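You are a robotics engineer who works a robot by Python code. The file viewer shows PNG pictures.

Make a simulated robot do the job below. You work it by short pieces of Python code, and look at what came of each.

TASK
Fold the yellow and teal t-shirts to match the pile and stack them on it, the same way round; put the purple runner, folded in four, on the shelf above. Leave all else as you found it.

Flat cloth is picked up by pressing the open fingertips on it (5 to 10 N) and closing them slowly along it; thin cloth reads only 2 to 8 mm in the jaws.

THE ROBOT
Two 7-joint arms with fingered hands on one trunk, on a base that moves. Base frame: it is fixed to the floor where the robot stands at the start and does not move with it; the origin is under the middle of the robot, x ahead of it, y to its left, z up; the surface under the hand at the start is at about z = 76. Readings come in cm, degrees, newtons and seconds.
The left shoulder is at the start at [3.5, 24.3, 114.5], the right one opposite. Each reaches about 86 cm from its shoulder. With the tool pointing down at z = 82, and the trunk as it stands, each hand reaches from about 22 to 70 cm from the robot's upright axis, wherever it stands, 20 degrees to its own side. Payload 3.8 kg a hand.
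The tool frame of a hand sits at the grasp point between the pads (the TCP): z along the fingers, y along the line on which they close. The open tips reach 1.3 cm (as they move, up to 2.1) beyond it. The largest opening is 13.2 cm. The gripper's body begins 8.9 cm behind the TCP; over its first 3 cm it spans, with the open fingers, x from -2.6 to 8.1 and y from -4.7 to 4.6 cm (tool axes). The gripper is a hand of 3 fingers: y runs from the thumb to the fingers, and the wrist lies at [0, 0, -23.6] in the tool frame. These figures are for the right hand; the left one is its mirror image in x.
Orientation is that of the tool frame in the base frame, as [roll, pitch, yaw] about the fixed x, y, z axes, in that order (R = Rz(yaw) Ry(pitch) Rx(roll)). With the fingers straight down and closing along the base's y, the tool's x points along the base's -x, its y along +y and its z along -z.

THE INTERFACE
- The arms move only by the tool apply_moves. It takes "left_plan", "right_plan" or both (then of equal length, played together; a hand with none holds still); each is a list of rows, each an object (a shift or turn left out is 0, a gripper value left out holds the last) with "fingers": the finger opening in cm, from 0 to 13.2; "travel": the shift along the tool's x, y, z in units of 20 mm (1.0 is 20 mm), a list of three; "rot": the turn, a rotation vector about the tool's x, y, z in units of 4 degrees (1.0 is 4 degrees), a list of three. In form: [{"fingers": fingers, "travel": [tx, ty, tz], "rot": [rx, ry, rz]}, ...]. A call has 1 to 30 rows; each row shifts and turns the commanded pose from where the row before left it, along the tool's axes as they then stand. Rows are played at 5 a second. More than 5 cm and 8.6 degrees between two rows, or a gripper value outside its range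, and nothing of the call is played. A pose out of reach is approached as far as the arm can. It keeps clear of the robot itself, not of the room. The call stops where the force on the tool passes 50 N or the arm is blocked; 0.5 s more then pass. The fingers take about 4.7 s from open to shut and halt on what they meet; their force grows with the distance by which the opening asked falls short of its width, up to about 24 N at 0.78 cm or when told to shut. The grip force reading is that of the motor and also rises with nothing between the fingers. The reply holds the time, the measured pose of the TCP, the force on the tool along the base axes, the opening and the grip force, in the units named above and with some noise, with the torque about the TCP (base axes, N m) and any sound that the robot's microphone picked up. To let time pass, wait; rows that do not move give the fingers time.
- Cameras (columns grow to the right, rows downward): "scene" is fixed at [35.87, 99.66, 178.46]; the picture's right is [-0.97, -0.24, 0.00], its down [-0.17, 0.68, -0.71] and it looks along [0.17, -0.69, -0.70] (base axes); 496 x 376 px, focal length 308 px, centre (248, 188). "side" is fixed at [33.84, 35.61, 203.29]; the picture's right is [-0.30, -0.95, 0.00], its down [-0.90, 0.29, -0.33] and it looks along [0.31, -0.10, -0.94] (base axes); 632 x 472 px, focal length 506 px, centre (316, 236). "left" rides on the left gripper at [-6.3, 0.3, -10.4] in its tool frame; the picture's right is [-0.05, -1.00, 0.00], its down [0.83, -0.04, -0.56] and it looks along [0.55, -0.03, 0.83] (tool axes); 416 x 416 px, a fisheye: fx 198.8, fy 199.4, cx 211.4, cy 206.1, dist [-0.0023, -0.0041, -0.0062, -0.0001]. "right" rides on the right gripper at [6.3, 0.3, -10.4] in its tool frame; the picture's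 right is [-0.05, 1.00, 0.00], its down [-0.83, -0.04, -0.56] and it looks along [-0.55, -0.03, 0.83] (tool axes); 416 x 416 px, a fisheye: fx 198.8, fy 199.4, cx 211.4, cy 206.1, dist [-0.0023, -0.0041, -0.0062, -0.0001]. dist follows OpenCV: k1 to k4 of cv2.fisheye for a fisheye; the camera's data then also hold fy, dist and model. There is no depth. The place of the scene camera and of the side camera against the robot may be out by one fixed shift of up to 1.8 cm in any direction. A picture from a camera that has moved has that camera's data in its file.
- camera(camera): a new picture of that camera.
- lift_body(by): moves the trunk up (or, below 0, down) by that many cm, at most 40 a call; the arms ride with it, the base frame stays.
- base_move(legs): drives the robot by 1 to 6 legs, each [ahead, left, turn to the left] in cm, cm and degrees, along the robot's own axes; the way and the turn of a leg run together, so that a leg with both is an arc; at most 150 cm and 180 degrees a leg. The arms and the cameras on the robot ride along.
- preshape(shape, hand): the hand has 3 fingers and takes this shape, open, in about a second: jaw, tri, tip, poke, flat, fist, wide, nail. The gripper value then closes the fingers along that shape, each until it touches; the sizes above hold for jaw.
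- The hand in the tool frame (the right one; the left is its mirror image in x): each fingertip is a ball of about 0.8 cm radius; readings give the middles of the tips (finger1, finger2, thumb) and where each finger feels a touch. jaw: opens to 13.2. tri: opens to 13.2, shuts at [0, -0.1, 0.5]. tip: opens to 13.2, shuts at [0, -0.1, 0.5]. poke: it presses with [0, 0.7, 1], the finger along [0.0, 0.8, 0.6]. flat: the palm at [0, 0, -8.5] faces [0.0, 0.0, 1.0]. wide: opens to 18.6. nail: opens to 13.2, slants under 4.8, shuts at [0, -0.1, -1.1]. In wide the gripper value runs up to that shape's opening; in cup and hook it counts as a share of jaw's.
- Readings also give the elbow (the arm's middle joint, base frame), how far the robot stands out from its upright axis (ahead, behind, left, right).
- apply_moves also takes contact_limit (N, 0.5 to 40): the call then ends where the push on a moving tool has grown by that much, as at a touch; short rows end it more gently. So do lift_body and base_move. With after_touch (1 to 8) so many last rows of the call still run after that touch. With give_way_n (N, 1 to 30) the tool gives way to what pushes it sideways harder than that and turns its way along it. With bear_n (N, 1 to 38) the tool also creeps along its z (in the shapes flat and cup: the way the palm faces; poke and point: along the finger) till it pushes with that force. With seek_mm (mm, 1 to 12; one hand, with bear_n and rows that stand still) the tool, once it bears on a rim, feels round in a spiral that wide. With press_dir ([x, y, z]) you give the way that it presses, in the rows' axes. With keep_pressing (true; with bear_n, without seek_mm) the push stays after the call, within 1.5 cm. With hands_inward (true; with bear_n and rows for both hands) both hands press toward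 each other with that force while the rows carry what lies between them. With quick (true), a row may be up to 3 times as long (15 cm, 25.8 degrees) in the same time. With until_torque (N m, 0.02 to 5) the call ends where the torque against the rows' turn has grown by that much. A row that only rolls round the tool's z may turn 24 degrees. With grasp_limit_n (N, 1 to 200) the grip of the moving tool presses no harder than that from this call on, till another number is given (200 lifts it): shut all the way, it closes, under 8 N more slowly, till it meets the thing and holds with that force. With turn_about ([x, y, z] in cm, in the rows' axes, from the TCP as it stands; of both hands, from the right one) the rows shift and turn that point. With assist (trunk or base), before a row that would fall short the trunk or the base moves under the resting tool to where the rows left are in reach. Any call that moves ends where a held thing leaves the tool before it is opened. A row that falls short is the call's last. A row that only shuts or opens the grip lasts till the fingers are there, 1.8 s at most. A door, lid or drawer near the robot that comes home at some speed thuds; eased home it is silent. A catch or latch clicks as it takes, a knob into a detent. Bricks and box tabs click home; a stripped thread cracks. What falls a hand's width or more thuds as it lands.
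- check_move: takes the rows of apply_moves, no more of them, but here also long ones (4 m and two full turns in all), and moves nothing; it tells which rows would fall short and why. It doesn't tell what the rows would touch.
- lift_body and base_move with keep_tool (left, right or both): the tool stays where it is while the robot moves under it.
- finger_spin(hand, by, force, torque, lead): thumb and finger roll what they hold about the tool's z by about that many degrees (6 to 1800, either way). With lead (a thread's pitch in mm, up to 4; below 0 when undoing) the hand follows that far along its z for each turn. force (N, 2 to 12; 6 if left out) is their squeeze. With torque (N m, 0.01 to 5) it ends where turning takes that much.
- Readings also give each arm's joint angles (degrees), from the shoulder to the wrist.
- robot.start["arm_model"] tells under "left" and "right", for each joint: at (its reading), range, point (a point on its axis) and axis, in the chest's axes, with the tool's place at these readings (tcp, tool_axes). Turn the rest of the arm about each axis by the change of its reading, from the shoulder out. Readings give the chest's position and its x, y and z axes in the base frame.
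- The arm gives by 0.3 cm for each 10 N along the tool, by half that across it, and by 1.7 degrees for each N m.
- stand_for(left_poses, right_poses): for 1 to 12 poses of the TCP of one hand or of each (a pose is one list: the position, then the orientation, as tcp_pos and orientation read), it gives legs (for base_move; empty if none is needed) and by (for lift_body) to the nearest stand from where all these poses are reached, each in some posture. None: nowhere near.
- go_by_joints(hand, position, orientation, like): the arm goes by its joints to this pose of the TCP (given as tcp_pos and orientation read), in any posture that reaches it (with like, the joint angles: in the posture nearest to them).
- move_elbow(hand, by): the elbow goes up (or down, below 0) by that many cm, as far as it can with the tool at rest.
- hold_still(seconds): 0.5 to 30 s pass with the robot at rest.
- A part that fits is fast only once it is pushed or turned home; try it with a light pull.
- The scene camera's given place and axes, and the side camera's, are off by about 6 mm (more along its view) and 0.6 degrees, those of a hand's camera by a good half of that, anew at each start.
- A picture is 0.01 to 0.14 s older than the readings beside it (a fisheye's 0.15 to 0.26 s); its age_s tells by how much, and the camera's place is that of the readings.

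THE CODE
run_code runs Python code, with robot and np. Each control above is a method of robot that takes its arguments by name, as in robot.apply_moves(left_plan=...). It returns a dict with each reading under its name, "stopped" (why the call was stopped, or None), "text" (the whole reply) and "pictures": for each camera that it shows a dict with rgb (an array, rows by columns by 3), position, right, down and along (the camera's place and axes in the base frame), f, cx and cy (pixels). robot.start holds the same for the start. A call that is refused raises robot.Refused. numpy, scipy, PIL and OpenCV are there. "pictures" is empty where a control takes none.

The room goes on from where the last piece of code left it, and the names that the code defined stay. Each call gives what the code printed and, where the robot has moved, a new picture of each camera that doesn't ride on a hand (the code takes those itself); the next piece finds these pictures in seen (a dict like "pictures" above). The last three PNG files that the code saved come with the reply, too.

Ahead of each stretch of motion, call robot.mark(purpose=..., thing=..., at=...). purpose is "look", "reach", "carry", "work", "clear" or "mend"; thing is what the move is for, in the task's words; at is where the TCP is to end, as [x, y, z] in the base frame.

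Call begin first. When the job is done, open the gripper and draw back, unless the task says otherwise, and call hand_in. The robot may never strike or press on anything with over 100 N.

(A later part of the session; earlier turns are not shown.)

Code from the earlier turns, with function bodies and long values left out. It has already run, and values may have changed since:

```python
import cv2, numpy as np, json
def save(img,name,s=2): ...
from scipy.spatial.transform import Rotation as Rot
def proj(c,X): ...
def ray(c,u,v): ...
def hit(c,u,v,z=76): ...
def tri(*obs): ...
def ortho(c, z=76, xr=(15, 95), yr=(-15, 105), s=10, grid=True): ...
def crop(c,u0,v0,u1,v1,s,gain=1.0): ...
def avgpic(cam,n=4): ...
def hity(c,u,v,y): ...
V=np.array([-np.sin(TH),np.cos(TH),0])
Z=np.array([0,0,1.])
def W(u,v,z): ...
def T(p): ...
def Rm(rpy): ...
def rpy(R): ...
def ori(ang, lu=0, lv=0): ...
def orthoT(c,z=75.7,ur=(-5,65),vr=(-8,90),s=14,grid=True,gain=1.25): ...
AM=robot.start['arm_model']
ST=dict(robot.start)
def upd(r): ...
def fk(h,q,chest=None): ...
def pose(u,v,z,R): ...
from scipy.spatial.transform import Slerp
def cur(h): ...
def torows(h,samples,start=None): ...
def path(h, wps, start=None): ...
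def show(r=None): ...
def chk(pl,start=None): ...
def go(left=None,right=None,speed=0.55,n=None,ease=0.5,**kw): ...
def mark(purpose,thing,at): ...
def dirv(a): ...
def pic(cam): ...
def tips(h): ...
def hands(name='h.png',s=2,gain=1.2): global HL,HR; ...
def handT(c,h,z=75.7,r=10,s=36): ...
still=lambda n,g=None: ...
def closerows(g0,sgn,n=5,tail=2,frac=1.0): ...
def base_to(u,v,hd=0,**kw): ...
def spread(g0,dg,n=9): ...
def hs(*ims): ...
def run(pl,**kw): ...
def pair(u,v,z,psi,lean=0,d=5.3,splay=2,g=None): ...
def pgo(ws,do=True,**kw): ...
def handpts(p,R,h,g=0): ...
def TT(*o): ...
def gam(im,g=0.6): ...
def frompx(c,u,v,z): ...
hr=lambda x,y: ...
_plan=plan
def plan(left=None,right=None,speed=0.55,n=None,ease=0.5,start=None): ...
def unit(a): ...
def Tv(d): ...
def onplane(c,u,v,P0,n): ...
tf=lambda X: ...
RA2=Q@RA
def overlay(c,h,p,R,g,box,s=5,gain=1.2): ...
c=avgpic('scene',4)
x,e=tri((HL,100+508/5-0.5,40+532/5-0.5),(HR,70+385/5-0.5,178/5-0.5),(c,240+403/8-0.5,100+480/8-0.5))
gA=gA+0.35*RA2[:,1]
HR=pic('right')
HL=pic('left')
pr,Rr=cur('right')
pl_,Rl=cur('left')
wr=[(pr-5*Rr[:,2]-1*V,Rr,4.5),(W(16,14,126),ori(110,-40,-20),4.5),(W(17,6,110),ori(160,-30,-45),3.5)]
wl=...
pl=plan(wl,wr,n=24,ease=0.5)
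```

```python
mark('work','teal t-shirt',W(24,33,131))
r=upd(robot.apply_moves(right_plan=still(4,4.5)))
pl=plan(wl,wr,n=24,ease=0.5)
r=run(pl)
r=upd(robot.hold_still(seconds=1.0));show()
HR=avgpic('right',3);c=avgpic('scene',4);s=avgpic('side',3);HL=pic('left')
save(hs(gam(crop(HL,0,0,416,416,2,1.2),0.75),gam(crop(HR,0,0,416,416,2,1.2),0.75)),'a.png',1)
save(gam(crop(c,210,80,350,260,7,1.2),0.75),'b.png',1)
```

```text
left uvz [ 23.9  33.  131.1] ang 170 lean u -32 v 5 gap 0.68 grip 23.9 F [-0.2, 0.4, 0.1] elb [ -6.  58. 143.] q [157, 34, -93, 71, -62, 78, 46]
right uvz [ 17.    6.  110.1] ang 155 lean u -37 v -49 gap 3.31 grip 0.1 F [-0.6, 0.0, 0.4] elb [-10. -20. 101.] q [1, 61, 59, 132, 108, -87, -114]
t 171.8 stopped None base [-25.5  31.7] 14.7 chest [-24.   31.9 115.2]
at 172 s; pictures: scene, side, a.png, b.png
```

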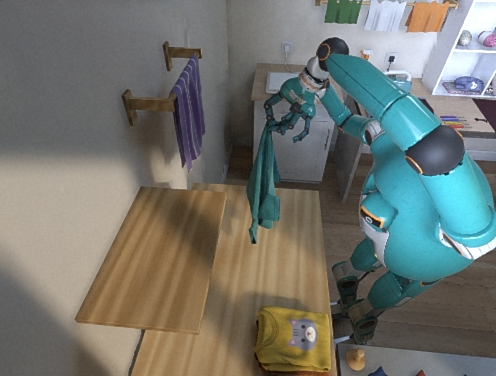

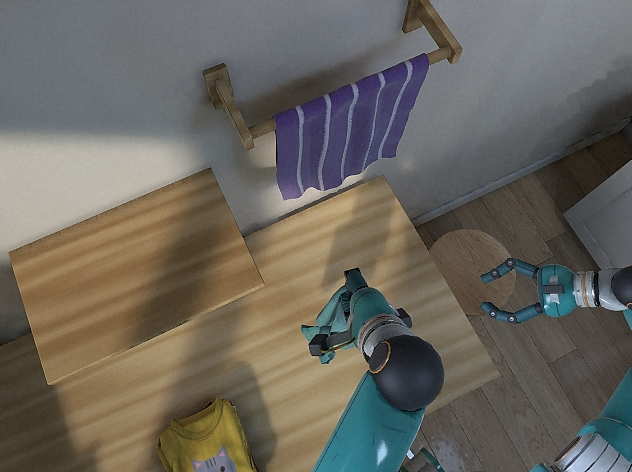

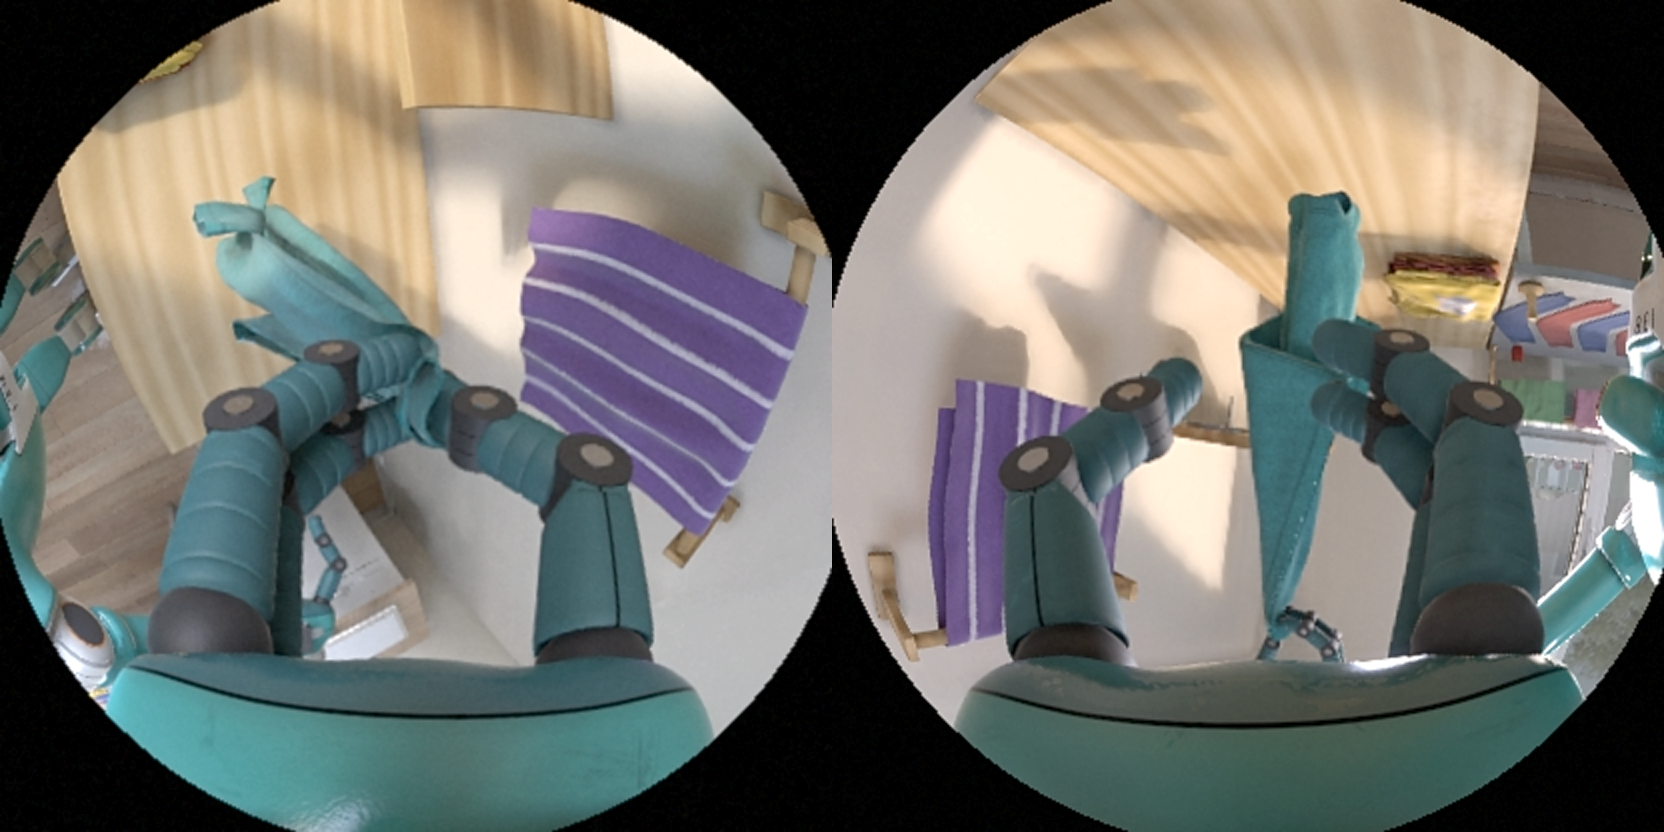

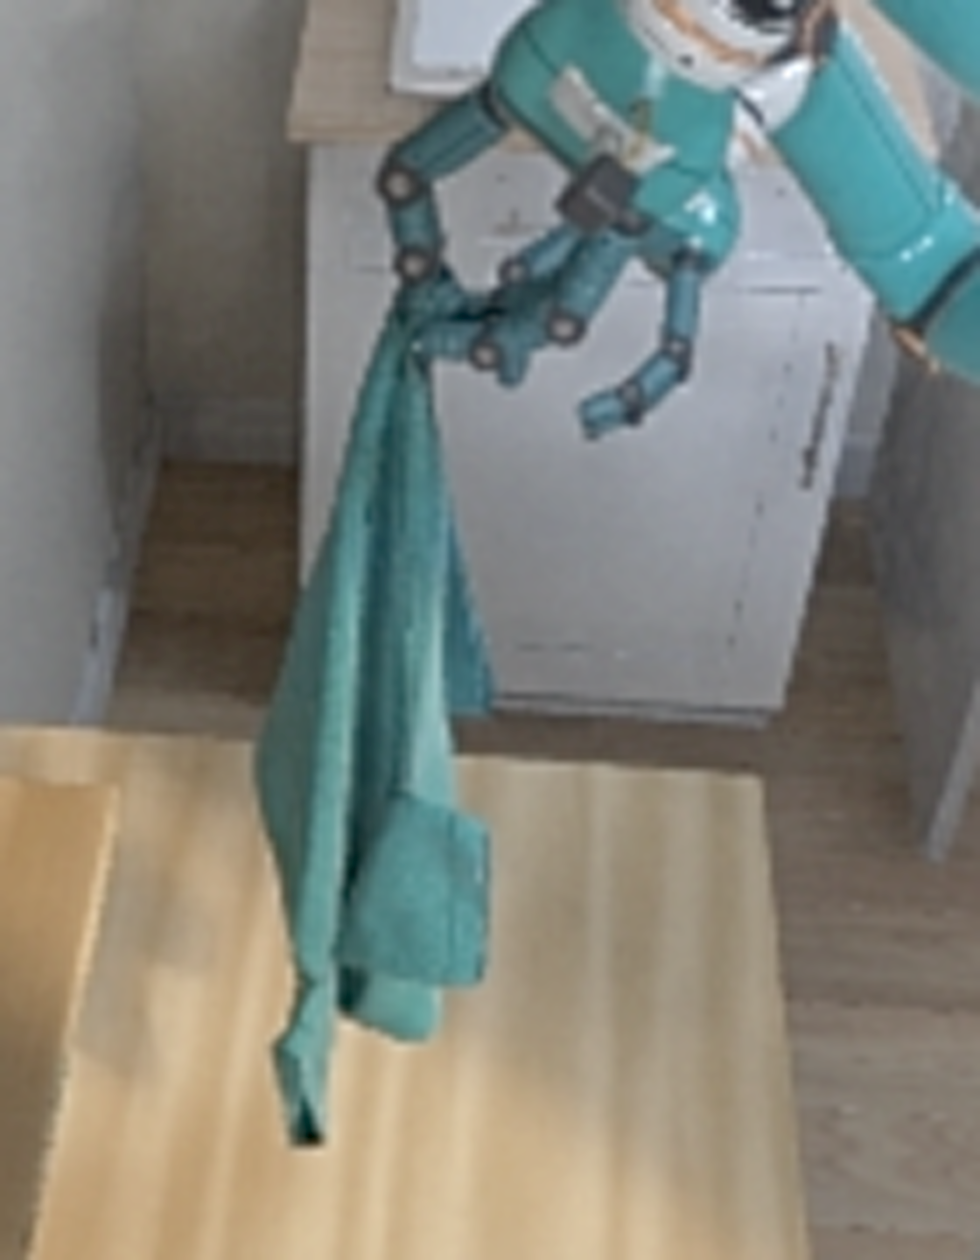

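```python
HL=avgpic('left',3)
save(hs(gam(crop(HR,180,80,300,330,5,1.3),0.7),gam(crop(HL,85,75,235,225,7,1.2),0.75)),'a.png',1)
x,e=tri((c,280.2,181.3),(HL,118.5,162));print(T(x),e,proj(HR,x))
x,e=tri((c,280.2,181.3),(HL,119,167));print(T(x),e,proj(HR,x))
```

```text
[ 20.18829335  28.55718494 105.9       ] [0.2, 0.2] [257.70076392 191.91560503]
[ 20.08270435  27.15759537 104.6       ] [0.14, 0.14] [257.26555208 182.85445774]
at 172 s; pictures: a.png
```

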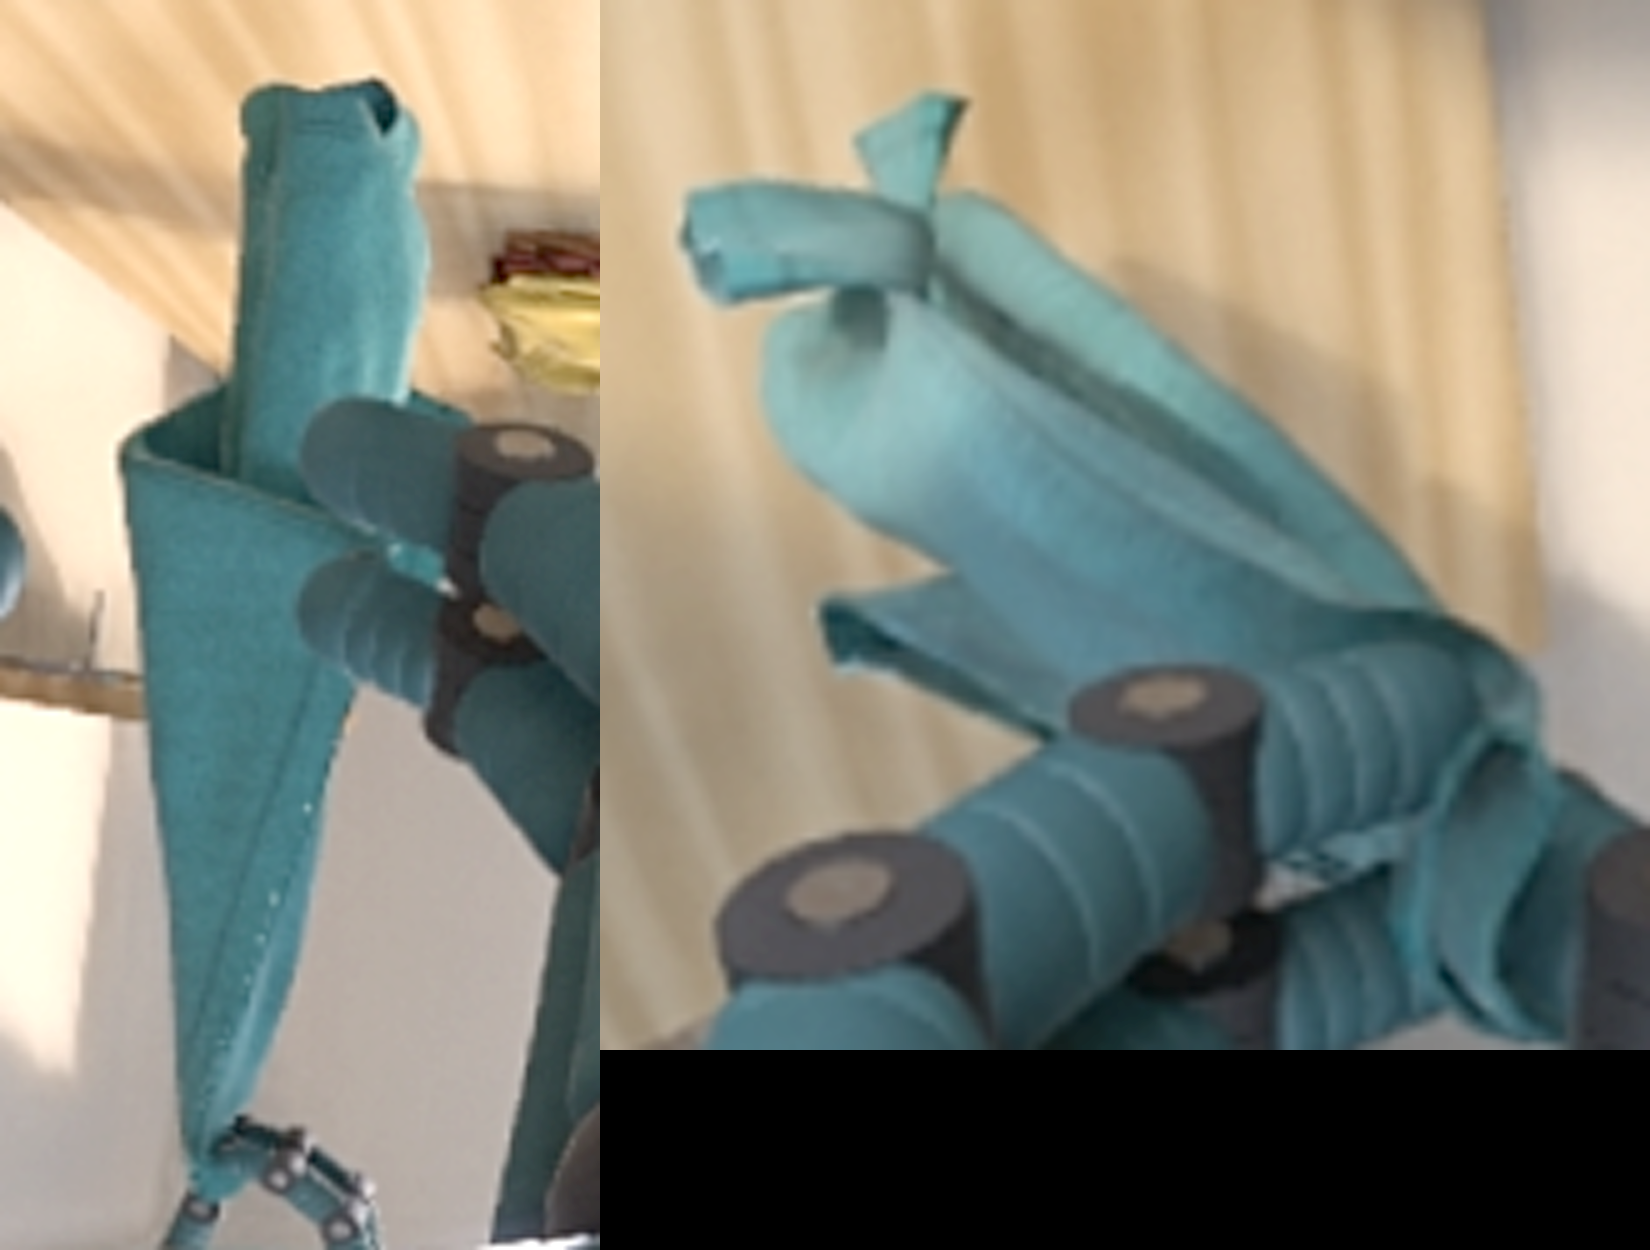

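```python
B,e=tri((c,280.2,181.3),(HL,118.7,164),(HR,257,189));print(T(B),e)
pl_,Rl=cur('left');hd=unit(B-pl_);print('hem',Tv(hd),np.linalg.norm(B-pl_))
for px in [(240,181),(220,175),(206,172)]:
    X=onplane(HR,*px,B,hd);print(T(X).round(1),Tv(unit(X-B)),np.linalg.norm(X-B).round(1))
sd=unit(onplane(HR,230,178,B,hd)-B);RB=np.stack([hd,np.cross(sd,hd),sd],1);print(Tv(RB[:,1]))
```

```text
[ 20.11525184  28.06254877 105.5       ] [0.22, 0.14, 0.08]
hem [-0.14 -0.19 -0.97] 26.31194785643967
[ 29.8  44.7 100.8] [ 0.49  0.84 -0.24] 19.8
[42.7 58.2 96.3] [ 0.58  0.78 -0.24] 38.8
[49.2 59.  95.2] [ 0.67  0.71 -0.24] 43.7
[-0.82  0.57  0.01]
at 172 s; pictures: none, as the robot has not moved
```

```python
for px in [(116.4,161.1),(118.6,170),(136.4,156.4)]:
    X=onplane(HL,*px,B,hd);print(T(X).round(1),Tv(unit(X-B)),np.linalg.norm(X-B).round(1),proj(HR,X).round(0),proj(c,X).round(1))
print(TT((HR,206,172),(c,210+258/7,80+765/7)))
X=W(*TT((HR,206,172),(c,210+258/7,80+765/7))[0]);print(Tv(unit(X-B)))
```

```text
[ 20.1  28.7 105.4] [-0.07  0.98 -0.18] 0.6 [259. 189.] [279.8 182.5]
[ 19.9  27.1 105.7] [-0.2  -0.96  0.21] 1.0 [257. 189.] [280.4 178.7]
[ 23.8  27.9 105. ] [ 0.99 -0.03 -0.14] 3.7 [238. 184.] [269.  181.3]
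(array([ 31.6,  29.9, 102.4]), [0.25, 0.25])
[ 0.95  0.15 -0.26]
at 172 s; pictures: none, as the robot has not moved
```

```python
sd=unit(W(0.98,0.03,-0.15)-W(0,0,0));sd=unit(sd-(sd@hd)*hd);RB=np.stack([hd,np.cross(sd,hd),sd],1)
pl_,Rl=cur('left');Q=Rot.from_rotvec(np.radians(58)*Z).as_matrix();pl2=W(20,37,128)
B2=pl2+Q@(B-pl_);RB2=Q@RB;gB=B2-1.7*RB2[:,0]+1.5*RB2[:,2];pre=gB-7*RB2[:,2]
print(T(B2),T(pre),T(pre-23.6*RB2[:,2]))
pl=plan([(pl2,Q@Rl)],[(pre,RB2,3.5)],n=16,ease=0.8);chk(pl)
chk(plan([(pl2,Q@Rl),(pl2,Q@Rl)],[(pre,RB2,3.5),(gB,RB2,3.5)],n=20))
```

```text
[ 22.17361808  31.1450547  102.44      ] [ 19.29366894  26.82913356 104.93373568] [  7.53866807   6.68672309 108.54804824]
every row is in reach
left fingertips at the last pose, as now bent (base frame): [[41.6, 30.5, 127.3], [43.6, 29.2, 127.3], [43.0, 30.5, 128.2]]
right fingertips at the last pose, as now bent (base frame): [[41.6, 21.2, 103.2], [41.4, 21.7, 105.5], [46.2, 19.5, 105.3]]
every row is in reach
left fingertips at the last pose, as now bent (base frame): [[41.5, 30.4, 127.3], [43.6, 29.2, 127.3], [43.0, 30.5, 128.2]]
right fingertips at the last pose, as now bent (base frame): [[44.2, 27.6, 102.1], [43.9, 28.1, 104.4], [48.8, 25.9, 104.3]]
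at 172 s; pictures: scene, side
```

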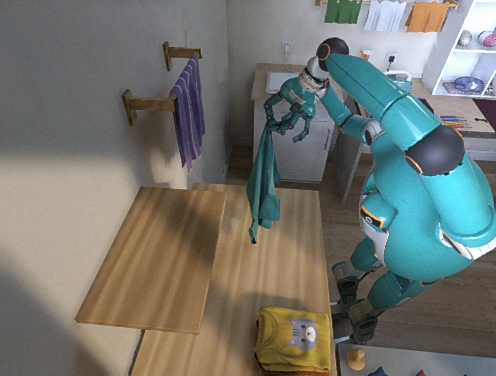

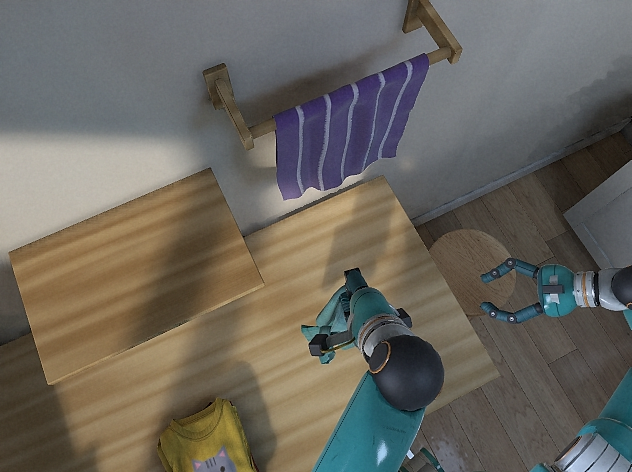

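```python
mark('reach','teal t-shirt',gB)
r=run(pl);r=upd(robot.hold_still(seconds=1.0));show()
HL=avgpic('left',3);HR=avgpic('right',3);c=avgpic('scene',4)
save(overlay(HR,'right',gB,RB2,3.5,(100,40,330,280)),'a.png',1)
save(overlay(HL,'right',gB,RB2,3.5,(70,60,260,230),6),'b.png',1)
save(overlay(c,'right',gB,RB2,3.5,(240,130,340,260),8),'c.png',1)
```

```text
left uvz [ 20.   37.1 127.9] ang -132 lean u -23 v -26 gap 0.68 grip 23.9 F [0.2, -0.1, -1.0] elb [ -6.  51. 143.] q [160, 22, -100, 64, -62, 101, 99]
right uvz [ 19.4  26.8 104.8] ang 151 lean u -72 v -80 gap 3.31 grip 0.0 F [-0.4, 0.4, 0.5] elb [ -0. -17. 125.] q [-64, 117, 53, 141, 119, 30, -135]
t 178.1 stopped None base [-25.5  31.7] 14.7 chest [-24.2  31.8 115.5]
at 178 s; pictures: scene, side, a.png, b.png, c.png
```

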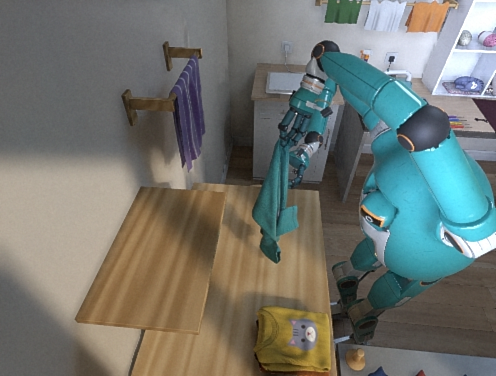

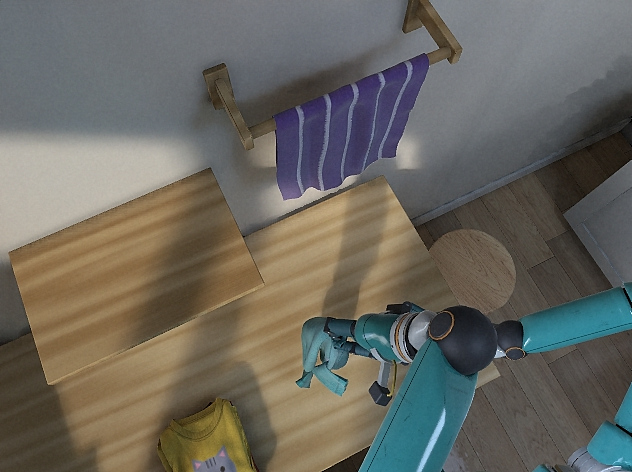

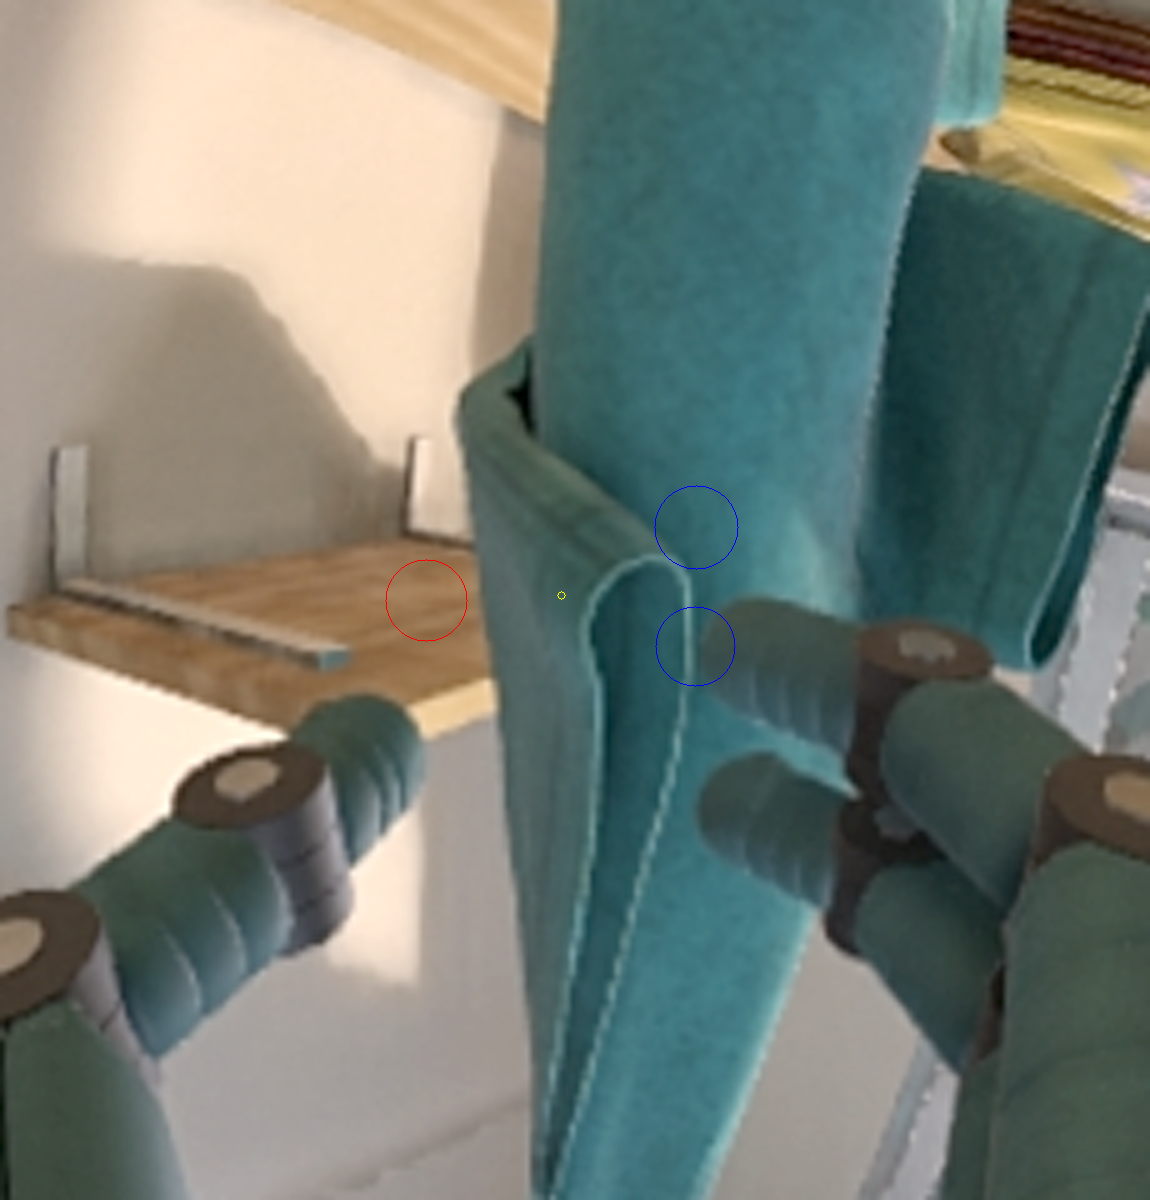

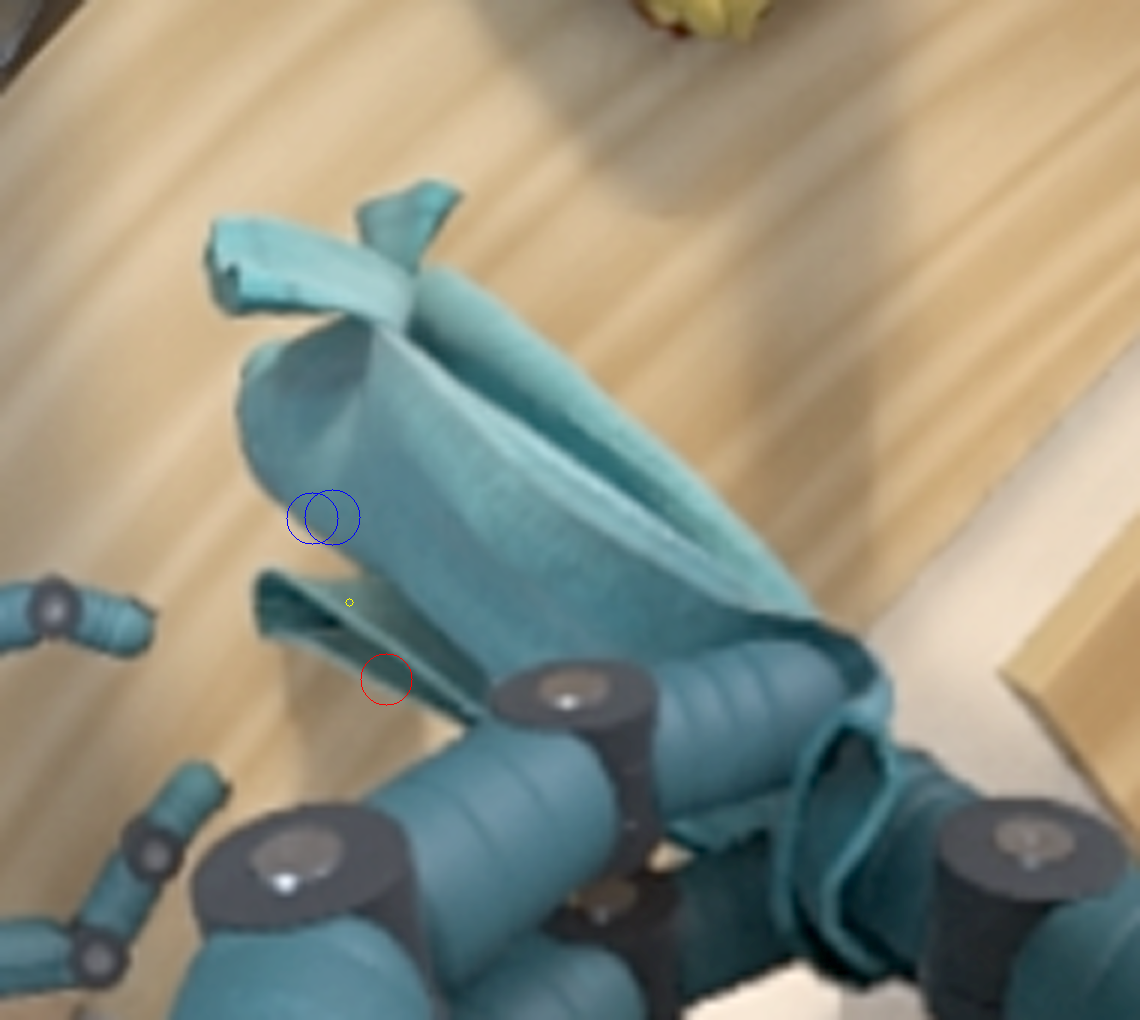

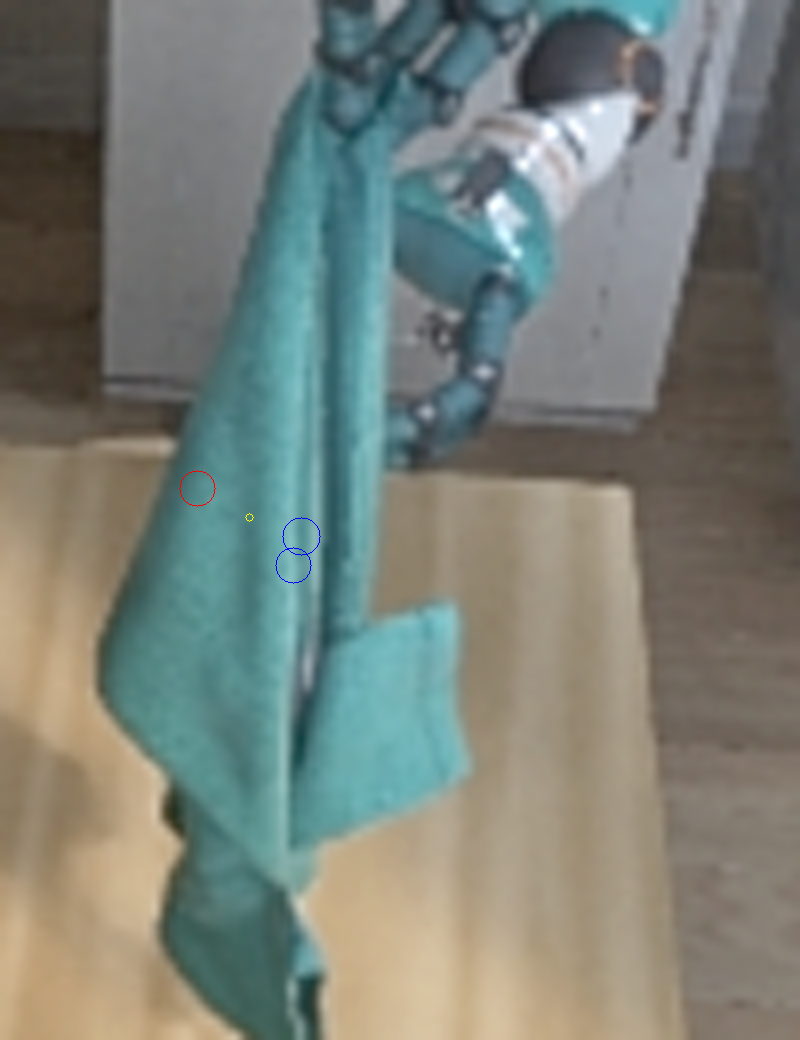

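```python
x,e=tri((HR,227.5,151.5),(HL,112.5,159.5));print(T(x),e,RB2.T@(x-gB))
gB2=x-1.8*RB2[:,0]+1.7*RB2[:,2]-0.15*RB2[:,1]
pl_,Rl=cur('left')
wl=[(pl_,Rl),(W(29,36,121),ori(140,-25,-10)),(W(31.5,40,118),ori(90,-22,-12)),(W(31.5,30,100),ori(90,-20,-22)),(W(33,18,84),ori(90,-15,-30))]
wr=[(gB2,RB2),(W(12,33,112),ori(120,-35,-50)),(W(6.5,40,118),ori(90,-5,-25)),(W(6.5,30,100),ori(90,-5,-28)),(W(8,18,84),ori(90,-5,-32))]
pl=plan(wl,wr,n=40);chk(pl)
```

```text
[ 20.92332414  31.48117703 102.6       ] [0.14, 0.14] [ 1.36649222  1.20859647 -1.86038909]
left hand would fall short: row 26, 27, 28, 29, 30 (row 26: joint 2 at its end (1 is at the shoulder); short by 5.2 cm and 2.0 degrees; no clear posture reaches the last pose from here; it does with the base 0.0 cm ahead and -20.0 to the left and the trunk moved by -15.0; with assist the robot looks for a place from which the rows are in reach)
right hand would fall short: row 9, 10, 11, 12, 13, 14, 15, 16, 17, 18, 19, 20, 21, 22, 23, 24, 25, 26, 27, 28, 29, 30 (row 9: joint 4, 5 at its end (1 is at the shoulder); short by 1.7 cm and 5.0 degrees; another posture of the arm reaches the last pose; with assist the robot looks for a place from which the rows are in reach)
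left fingertips at the last pose, as now bent (base frame): [[59.3, 13.9, 84.4], [57.0, 13.6, 83.8], [58.3, 12.6, 83.8]]
right fingertips at the last pose, as now bent (base frame): [[32.1, 12.0, 84.8], [34.5, 12.3, 85.0], [34.0, 7.7, 82.3]]
at 178 s; pictures: scene, side
```

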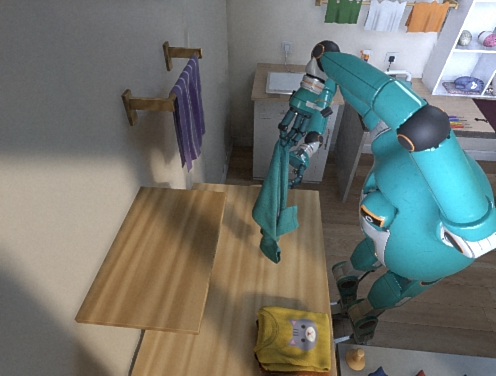

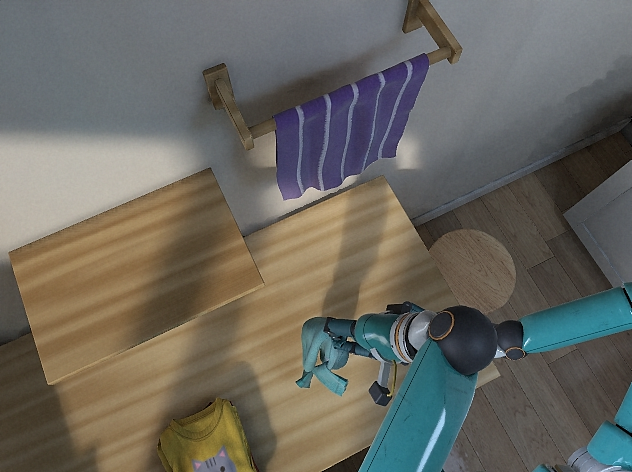

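```python
from scipy.optimize import least_squares
def chest_at(u,v,hd,dz=0):
    a=np.radians(hd+8.4);Rz=Rot.from_rotvec(a*Z).as_matrix()
    return W(u,v,0)+Rz@np.array([1.0,0,115.15+dz]),Rz@np.array([[0.9627,0,-0.2706],[0,1,0],[0.2706,0,0.9627]]).T
def fkJ(h,q,chest):
    m=AM[h];R=np.eye(3);t=np.zeros(3);pts=[];ax=[]
    for i in range(7):
        p=np.array(m['point'][i]);a=np.array(m['axis'][i]);a=a/np.linalg.norm(a)
        pts.append(R@p+t);ax.append(R@a)
        th=np.radians(q[i]-m['at'][i]);K=np.array([[0,-a[2],a[1]],[a[2],0,-a[0]],[-a[1],a[0],0]])
        Ri=np.eye(3)+np.sin(th)*K+(1-np.cos(th))*K@K
        t=R@(p-Ri@p)+t;R=R@Ri
    cp,ca=chest
    tcp=cp+ca@(R@np.array(m['tcp'])+t);Rt=ca@R@np.array(m['tool_axes']).T
    pts=np.array(pts)@ca.T+cp;ax=np.array(ax)@ca.T
    J=np.vstack([np.cross(ax,tcp-pts).T,ax.T*20])
    return tcp,Rt,pts,J
QN={'left':np.array([100,50,-95,90,-75,65,0.]),'right':np.array([95,50,-85,95,80,-75,-30.])}
def ik(h,p,R,q0,chest,it=25,pull=0.0):
    lo,hi=np.array(AM[h]['range']).T;q=np.array(q0,float)
    for k in range(it):
        tcp,Rt,pts,J=fkJ(h,q,chest)
        e=np.concatenate([p-tcp,20*Rot.from_matrix(R@Rt.T).as_rotvec()])
        mg=np.minimum(q-lo,hi-q);w=np.clip(mg/12,0.02,1)
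        Jw=J*w;Ji=Jw.T@np.linalg.inv(Jw@Jw.T+0.3*np.eye(6))
        dq=np.degrees(w*(Ji@e))
        N=np.eye(7)-np.linalg.pinv(J)@J
        g=np.where(q-lo<20,(20-(q-lo)),0)-np.where(hi-q<20,(20-(hi-q)),0);g[3]=0
        if k<it-6: dq+=N@(0.03*g+pull*(QN[h]-q))
        dq*=min(1,12/np.abs(dq).max()) if np.abs(dq).max()>0 else 1
        q=np.clip(q+dq,lo+0.1,hi-0.1)
    tcp,Rt,pts,J=fkJ(h,q,chest)
    return q,np.linalg.norm(p-tcp),np.degrees(Rot.from_matrix(R@Rt.T).magnitude()),pts
def sim(h,wps,start,q0,chests,n=24,every=4,pull=0.002):
    s=_plan(**{h:wps},n=n,ease=0,start={h:start})[h];q=q0
    for i,(p,R,g) in enumerate(s):
        ch=chests(i/(n-1)) if callable(chests) else chests
        q,e,a,pts=ik(h,p,R,q,ch,it=12,pull=pull)
        if i%every==every-1 or i==n-1: print(' ',h[0],i,T(p).round(0),q.round().astype(int).tolist(),'err %.1f %.0f'%(e,a),'elb',T(pts[3]).round(0),'wr',T(pts[5]).round(0))
    return q
ch0=chest_at(-25.5,31.7,14.7)
qr=np.array(ST['right_joint angles']);ql=np.array(ST['left_joint angles'])
print(ik('right',gB2,RB2,qr,ch0)[:3])
for q0 in([100,60,-110,135,-60,-30,45],[100,60,-110,135,119,30,-135]):print(ik('right',gB2,RB2,q0,ch0,it=60)[:3])
for q0 in (qr,):
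    q=ik('right',gB2,RB2,q0,ch0)[0]
    q=sim('right',[(W(18,27,110),ori(140,-35,-55)),(W(14,28,118),ori(125,-15,-30))],(gB2,RB2),q,ch0,n=16)
```

```text
(array([ -60.76120759,  133.21266718,   53.95558358,  134.60618354,
        132.09349802,   37.7401254 , -138.45535369]), np.float64(2.040878629308206e-14), np.float64(6.183432657603156e-14))
(array([  95.92469968,   88.8677856 , -102.50931707,  142.24343376,
        -40.22856316,  -34.19065279,   24.71009734]), np.float64(1.6280579355608324e-14), np.float64(1.91543381472223e-14))
(array([  96.68285113,   88.8119319 , -103.41230761,  142.20562758,
        139.37856441,   34.37287578, -154.81172111]), np.float64(1.6280579355608324e-14), np.float64(2.513176630894111e-14))
  r 3 [ 19.  28. 108.] [-17, 118, 25, 144, 164, 19, -149] err 0.5 0 elb [ -1. -16. 128.] wr [  8.   9. 115.]
  r 7 [ 17.  27. 111.] [23, 147, -8, 144, 104, 11, -54] err 1.1 0 elb [ -9.  -8. 141.] wr [  7.  10. 124.]
  r 11 [ 16.  27. 115.] [31, 147, 2, 138, -21, 19, 89] err 0.0 0 elb [-12.  -8. 142.] wr [  7.  13. 131.]
  r 15 [ 14.  28. 118.] [24, 147, 18, 125, -23, 44, 106] err 0.0 0 elb [-10.  -7. 142.] wr [  8.  16. 138.]
at 178 s; pictures: none, as the robot has not moved
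```

```python
def lerpch(a,b): return lambda s: chest_at(*(np.array(a)*(1-s)+np.array(b)*s))
b0=(-25.5,31.7,14.7);b1=(-23,27,-14)
WR=[(W(14,36,109),ori(150,-25,-45)),(W(6.5,44,117),ori(90,-5,-25)),(W(7,38,104),ori(90,-5,-28)),(W(9,26,90),ori(90,-5,-30))]
WL=[(W(26,40,122),ori(165,-25,-15)),(W(31.5,44,117),ori(90,-22,-14)),(W(32,38,104),ori(90,-20,-20)),(W(34,26,90),ori(90,-18,-24))]
for nm,q0 in(('now',qr),('normal',[96,89,-103,142,-40,-34,25]),('normal2',[96,89,-103,142,139,34,-150])):
    print(nm);q=ik('right',gB2,RB2,q0,ch0)[0]
    q=sim('right',[(gB2+0.01*Z,RB2)],(gB2,RB2),q,lerpch(b0,b1),n=12,every=12)
    q=sim('right',WR,(gB2,RB2),q,chest_at(*b1),n=48,every=6)
print('left')
q=sim('left',[(pl_+0.01*Z,Rl)],(pl_,Rl),ql,lerpch(b0,b1),n=12,every=12)
q=sim('left',WL,(pl_,Rl),q,chest_at(*b1),n=48,every=8)
```

```text
now
  r 11 [ 22.  33. 104.] [-66, 147, 79, 123, 139, 17, -143] err 15.2 10 elb [ -8. -21. 125.] wr [  7.   2. 114.]
  r 5 [ 16.  35. 107.] [-49, 147, 73, 128, 164, 12, -147] err 13.6 12 elb [-10. -20. 130.] wr [  5.   4. 119.]
  r 11 [ 13.  37. 110.] [-25, 147, 62, 130, 164, 1, -117] err 14.7 19 elb [-14. -17. 137.] wr [  3.   6. 126.]
  r 17 [ 10.  40. 113.] [-35, 147, 91, 125, 93, -30, -18] err 17.8 24 elb [-12. -17. 135.] wr [  0.  10. 134.]
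  r 23 [  8.  42. 116.] [-27, 147, 91, 121, 108, -32, -6] err 20.8 34 elb [-14. -17. 138.] wr [ -1.  10. 139.]
  r 29 [  7.  44. 117.] [-25, 147, 91, 116, 122, -34, 2] err 22.2 39 elb [-15. -16. 138.] wr [ -1.  10. 142.]
  r 35 [  7.  40. 109.] [-36, 147, 91, 123, 109, -31, 10] err 20.6 35 elb [-12. -18. 135.] wr [  1.   9. 134.]
  r 41 [ 8. 34. 98.] [-58, 147, 91, 130, 91, -34, 7] err 16.4 24 elb [ -9. -20. 128.] wr [  4.   6. 123.]
  r 47 [ 9. 26. 90.] [-66, 147, 78, 130, 86, -27, -8] err 10.7 14 elb [ -8. -21. 125.] wr [  4.   3. 113.]
normal
  r 11 [ 22.  33. 104.] [102, 45, -93, 121, -27, -25, 16] err 0.0 0 elb [  4. -14. 118.] wr [ 10.  13. 108.]
  r 5 [ 16.  35. 107.] [133, 44, -104, 128, 12, -25, 14] err 0.0 0 elb [  2.  -9. 133.] wr [  6.  17. 118.]
  r 11 [ 13.  37. 110.] [162, 36, -115, 124, 46, -8, 17] err 0.0 0 elb [ -5.  -0. 144.] wr [  4.  22. 126.]
  r 17 [ 10.  40. 113.] [168, 33, -110, 117, 128, -16, -37] err 0.0 0 elb [ -8.   3. 146.] wr [  2.  27. 131.]
  r 23 [  8.  42. 116.] [164, 30, -98, 106, 138, -35, -27] err 0.0 0 elb [ -7.   4. 145.] wr [  2.  31. 136.]
  r 29 [  7.  44. 117.] [160, 26, -92, 95, 144, -49, -15] err 0.0 0 elb [ -4.   6. 143.] wr [  4.  34. 138.]
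  r 35 [  7.  40. 109.] [153, 29, -97, 110, 133, -36, -7] err 0.0 0 elb [ -1.   3. 141.] wr [  5.  30. 129.]
  r 41 [ 8. 34. 98.] [149, 30, -113, 122, 115, -16, -1] err 0.0 0 elb [  1.   1. 139.] wr [  6.  23. 119.]
  r 47 [ 9. 26. 90.] [148, 25, -137, 126, 106, 9, -3] err 0.0 0 elb [  2.   3. 138.] wr [  7.  14. 110.]
normal2
  r 11 [ 22.  33. 104.] [110, 44, -102, 120, 144, 29, -150] err 0.0 0 elb [  4. -13. 121.] wr [ 10.  13. 108.]
  r 5 [ 16.  35. 107.] [149, 37, -121, 128, 160, 26, -124] err 0.0 0 elb [ -1.  -3. 139.] wr [  6.  17. 118.]
  r 11 [ 13.  37. 110.] [168, 32, -123, 124, 158, 6, -91] err 0.0 0 elb [ -8.   3. 146.] wr [  4.  22. 126.]
  r 17 [ 10.  40. 113.] [169, 33, -110, 117, 131, -15, -39] err 0.0 0 elb [ -9.   3. 147.] wr [  2.  27. 131.]
  r 23 [  8.  42. 116.] [166, 30, -100, 106, 140, -35, -28] err 0.0 0 elb [ -7.   4. 146.] wr [  2.  31. 136.]
  r 29 [  7.  44. 117.] [161, 26, -93, 95, 146, -49, -16] err 0.0 0 elb [ -5.   6. 144.] wr [  4.  34. 138.]
  r 35 [  7.  40. 109.] [154, 29, -98, 110, 134, -35, -8] err 0.0 0 elb [ -2.   3. 141.] wr [  5.  30. 129.]
  r 41 [ 8. 34. 98.] [149, 30, -114, 122, 117, -15, -2] err 0.0 0 elb [  0.   1. 139.] wr [  6.  23. 119.]
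  r 47 [ 9. 26. 90.] [148, 25, -137, 126, 108, 8, -5] err 0.0 0 elb [  2.   2. 137.] wr [  7.  14. 110.]
left
  l 11 [ 20.  37. 128.] [166, 60, -107, 101, -62, 111, 121] err 0.0 0 elb [  4.  56. 144.] wr [ 12.  27. 148.]
  l 7 [ 23.  39. 125.] [159, 67, -103, 107, -70, 106, 90] err 0.0 0 elb [  6.  60. 142.] wr [ 14.  31. 145.]
  l 15 [ 26.  40. 122.] [152, 73, -101, 110, -75, 101, 55] err 0.0 0 elb [  8.  63. 139.] wr [ 16.  34. 142.]
  l 23 [ 29.  42. 120.] [148, 77, -101, 108, -78, 100, 18] err 0.0 0 elb [  8.  64. 137.] wr [ 19.  37. 141.]
  l 31 [ 31.  44. 118.] [144, 78, -101, 106, -81, 98, -17] err 0.0 0 elb [  9.  65. 136.] wr [ 22.  38. 139.]
  l 39 [ 32.  38. 104.] [131, 63, -106, 108, -88, 89, -9] err 0.0 0 elb [ 15.  58. 132.] wr [ 24.  30. 125.]
  l 47 [34. 26. 90.] [117, 33, -107, 82, -91, 84, -4] err 0.0 0 elb [ 19.  42. 123.] wr [ 27.  17. 110.]
at 178 s; pictures: none, as the robot has not moved
```

```python
pre2=gB2-5.5*RB2[:,2]
for q0 in ([96,89,-103,142,139,34,-150],[96,89,-103,142,-40,-34,25]):
    q,e,a,pts=ik('right',pre2,RB2,q0,ch0,it=40);print(q.round(),e,a,T(pts[3]).round())
    print([ (RB2.T@(fkJ('right',qr*(1-s)+q*s,ch0)[0]-pre2)).round().tolist() for s in np.linspace(0,1,9)])
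```

```text
[ 131.   95. -147.  144.  115.   36. -133.] 1.277703381680078 0.8346097754451779 [  3. -15. 127.]
[[1.0, -1.0, -1.0], [2.0, -3.0, -3.0], [2.0, -6.0, -4.0], [3.0, -7.0, -4.0], [2.0, -7.0, -3.0], [2.0, -5.0, -2.0], [1.0, -4.0, -0.0], [1.0, -2.0, 1.0], [0.0, -1.0, 0.0]]
[ 131.   95. -147.  144.  -65.  -36.   47.] 1.2890730406555093 0.8458343542317405 [  3. -15. 127.]
[[1.0, -1.0, -1.0], [3.0, 2.0, -3.0], [6.0, 3.0, -5.0], [10.0, 3.0, -6.0], [12.0, 2.0, -5.0], [13.0, 0.0, -4.0], [11.0, -1.0, -2.0], [7.0, -2.0, 0.0], [0.0, -1.0, 0.0]]
at 178 s; pictures: none, as the robot has not moved
```

```python
mark('reach','teal t-shirt',gB2)
r=base_to(-23,27,-14,keep_tool='left');show()
b=ST['robot x, y, heading'];ch1=chest_at(*T(b[:2])[:2],b[2]-8.4)
pre2=gB2-6.5*RB2[:,2];qr=np.array(ST['right_joint angles'])
q,e,a,pts=ik('right',pre2,RB2,[105,50,-100,125,144,29,-150],ch1,it=40);print(q.round(),e,a,T(pts[3]).round())
print([ T(fkJ('right',qr*(1-s)+q*s,ch1)[0]).round().tolist() for s in np.linspace(0,1,9)]);qgo=q
```

```text
leg [  2.5  -4.7 -28.7] None
left uvz [ 20.   37.2 127.9] ang -132 lean u -22 v -26 gap 0.68 grip 23.9 F [0.4, -0.5, -1.3] elb [  3.  56. 145.] q [167, 60, -110, 102, -60, 109, 121]
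right uvz [ 14.3   1.6 104.8] ang 123 lean u -79 v -73 gap 3.31 grip 0.0 F [-0.2, 0.6, 0.5] elb [-24. -28. 125.] q [-64, 117, 53, 141, 119, 30, -135]
t 183.0 stopped None base [-22.7  27. ] -13.7 chest [-21.7  26.7 115.5]
[ 107.   57. -101.  131.  141.   27. -152.] 3.014577520672848e-14 4.158589272119649e-14 [  1. -19. 122.]
[[14.0, 2.0, 104.0], [15.0, -5.0, 106.0], [16.0, -9.0, 107.0], [18.0, -9.0, 108.0], [20.0, -6.0, 108.0], [23.0, 2.0, 108.0], [23.0, 12.0, 108.0], [21.0, 22.0, 108.0], [19.0, 28.0, 105.0]]
at 183 s; pictures: scene, side
```

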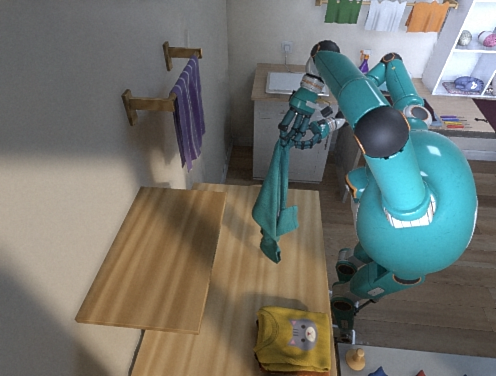

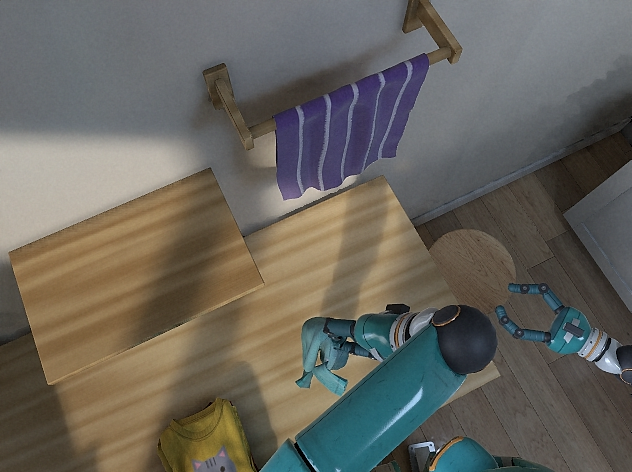

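```python
r=upd(robot.go_by_joints(hand='right',position=[float(v) for v in pre2],orientation=[float(v) for v in rpy(RB2)],like=[float(v) for v in qgo]));show()
HL=avgpic('left',3);HR=avgpic('right',3)
save(overlay(HR,'right',gB2,RB2,3.5,(100,40,330,280),4),'a.png',1)
save(overlay(HL,'right',gB2,RB2,3.5,(70,60,260,230),5),'b.png',1)
```

```text
left uvz [ 19.9  37.1 127.9] ang -132 lean u -22 v -26 gap 0.68 grip 24.0 F [0.3, -0.4, -1.2] elb [  4.  56. 145.] q [167, 60, -110, 102, -61, 109, 121]
right uvz [ 18.5  27.7 105.1] ang 151 lean u -73 v -80 gap 3.31 grip 0.1 F [-0.2, 0.3, 0.8] elb [  1. -18. 122.] q [108, 56, -103, 131, 139, 29, -150]
t 190.1 stopped None base [-22.7  27. ] -13.7 chest [-21.7  26.7 115.5]
at 190 s; pictures: scene, side, a.png, b.png
```

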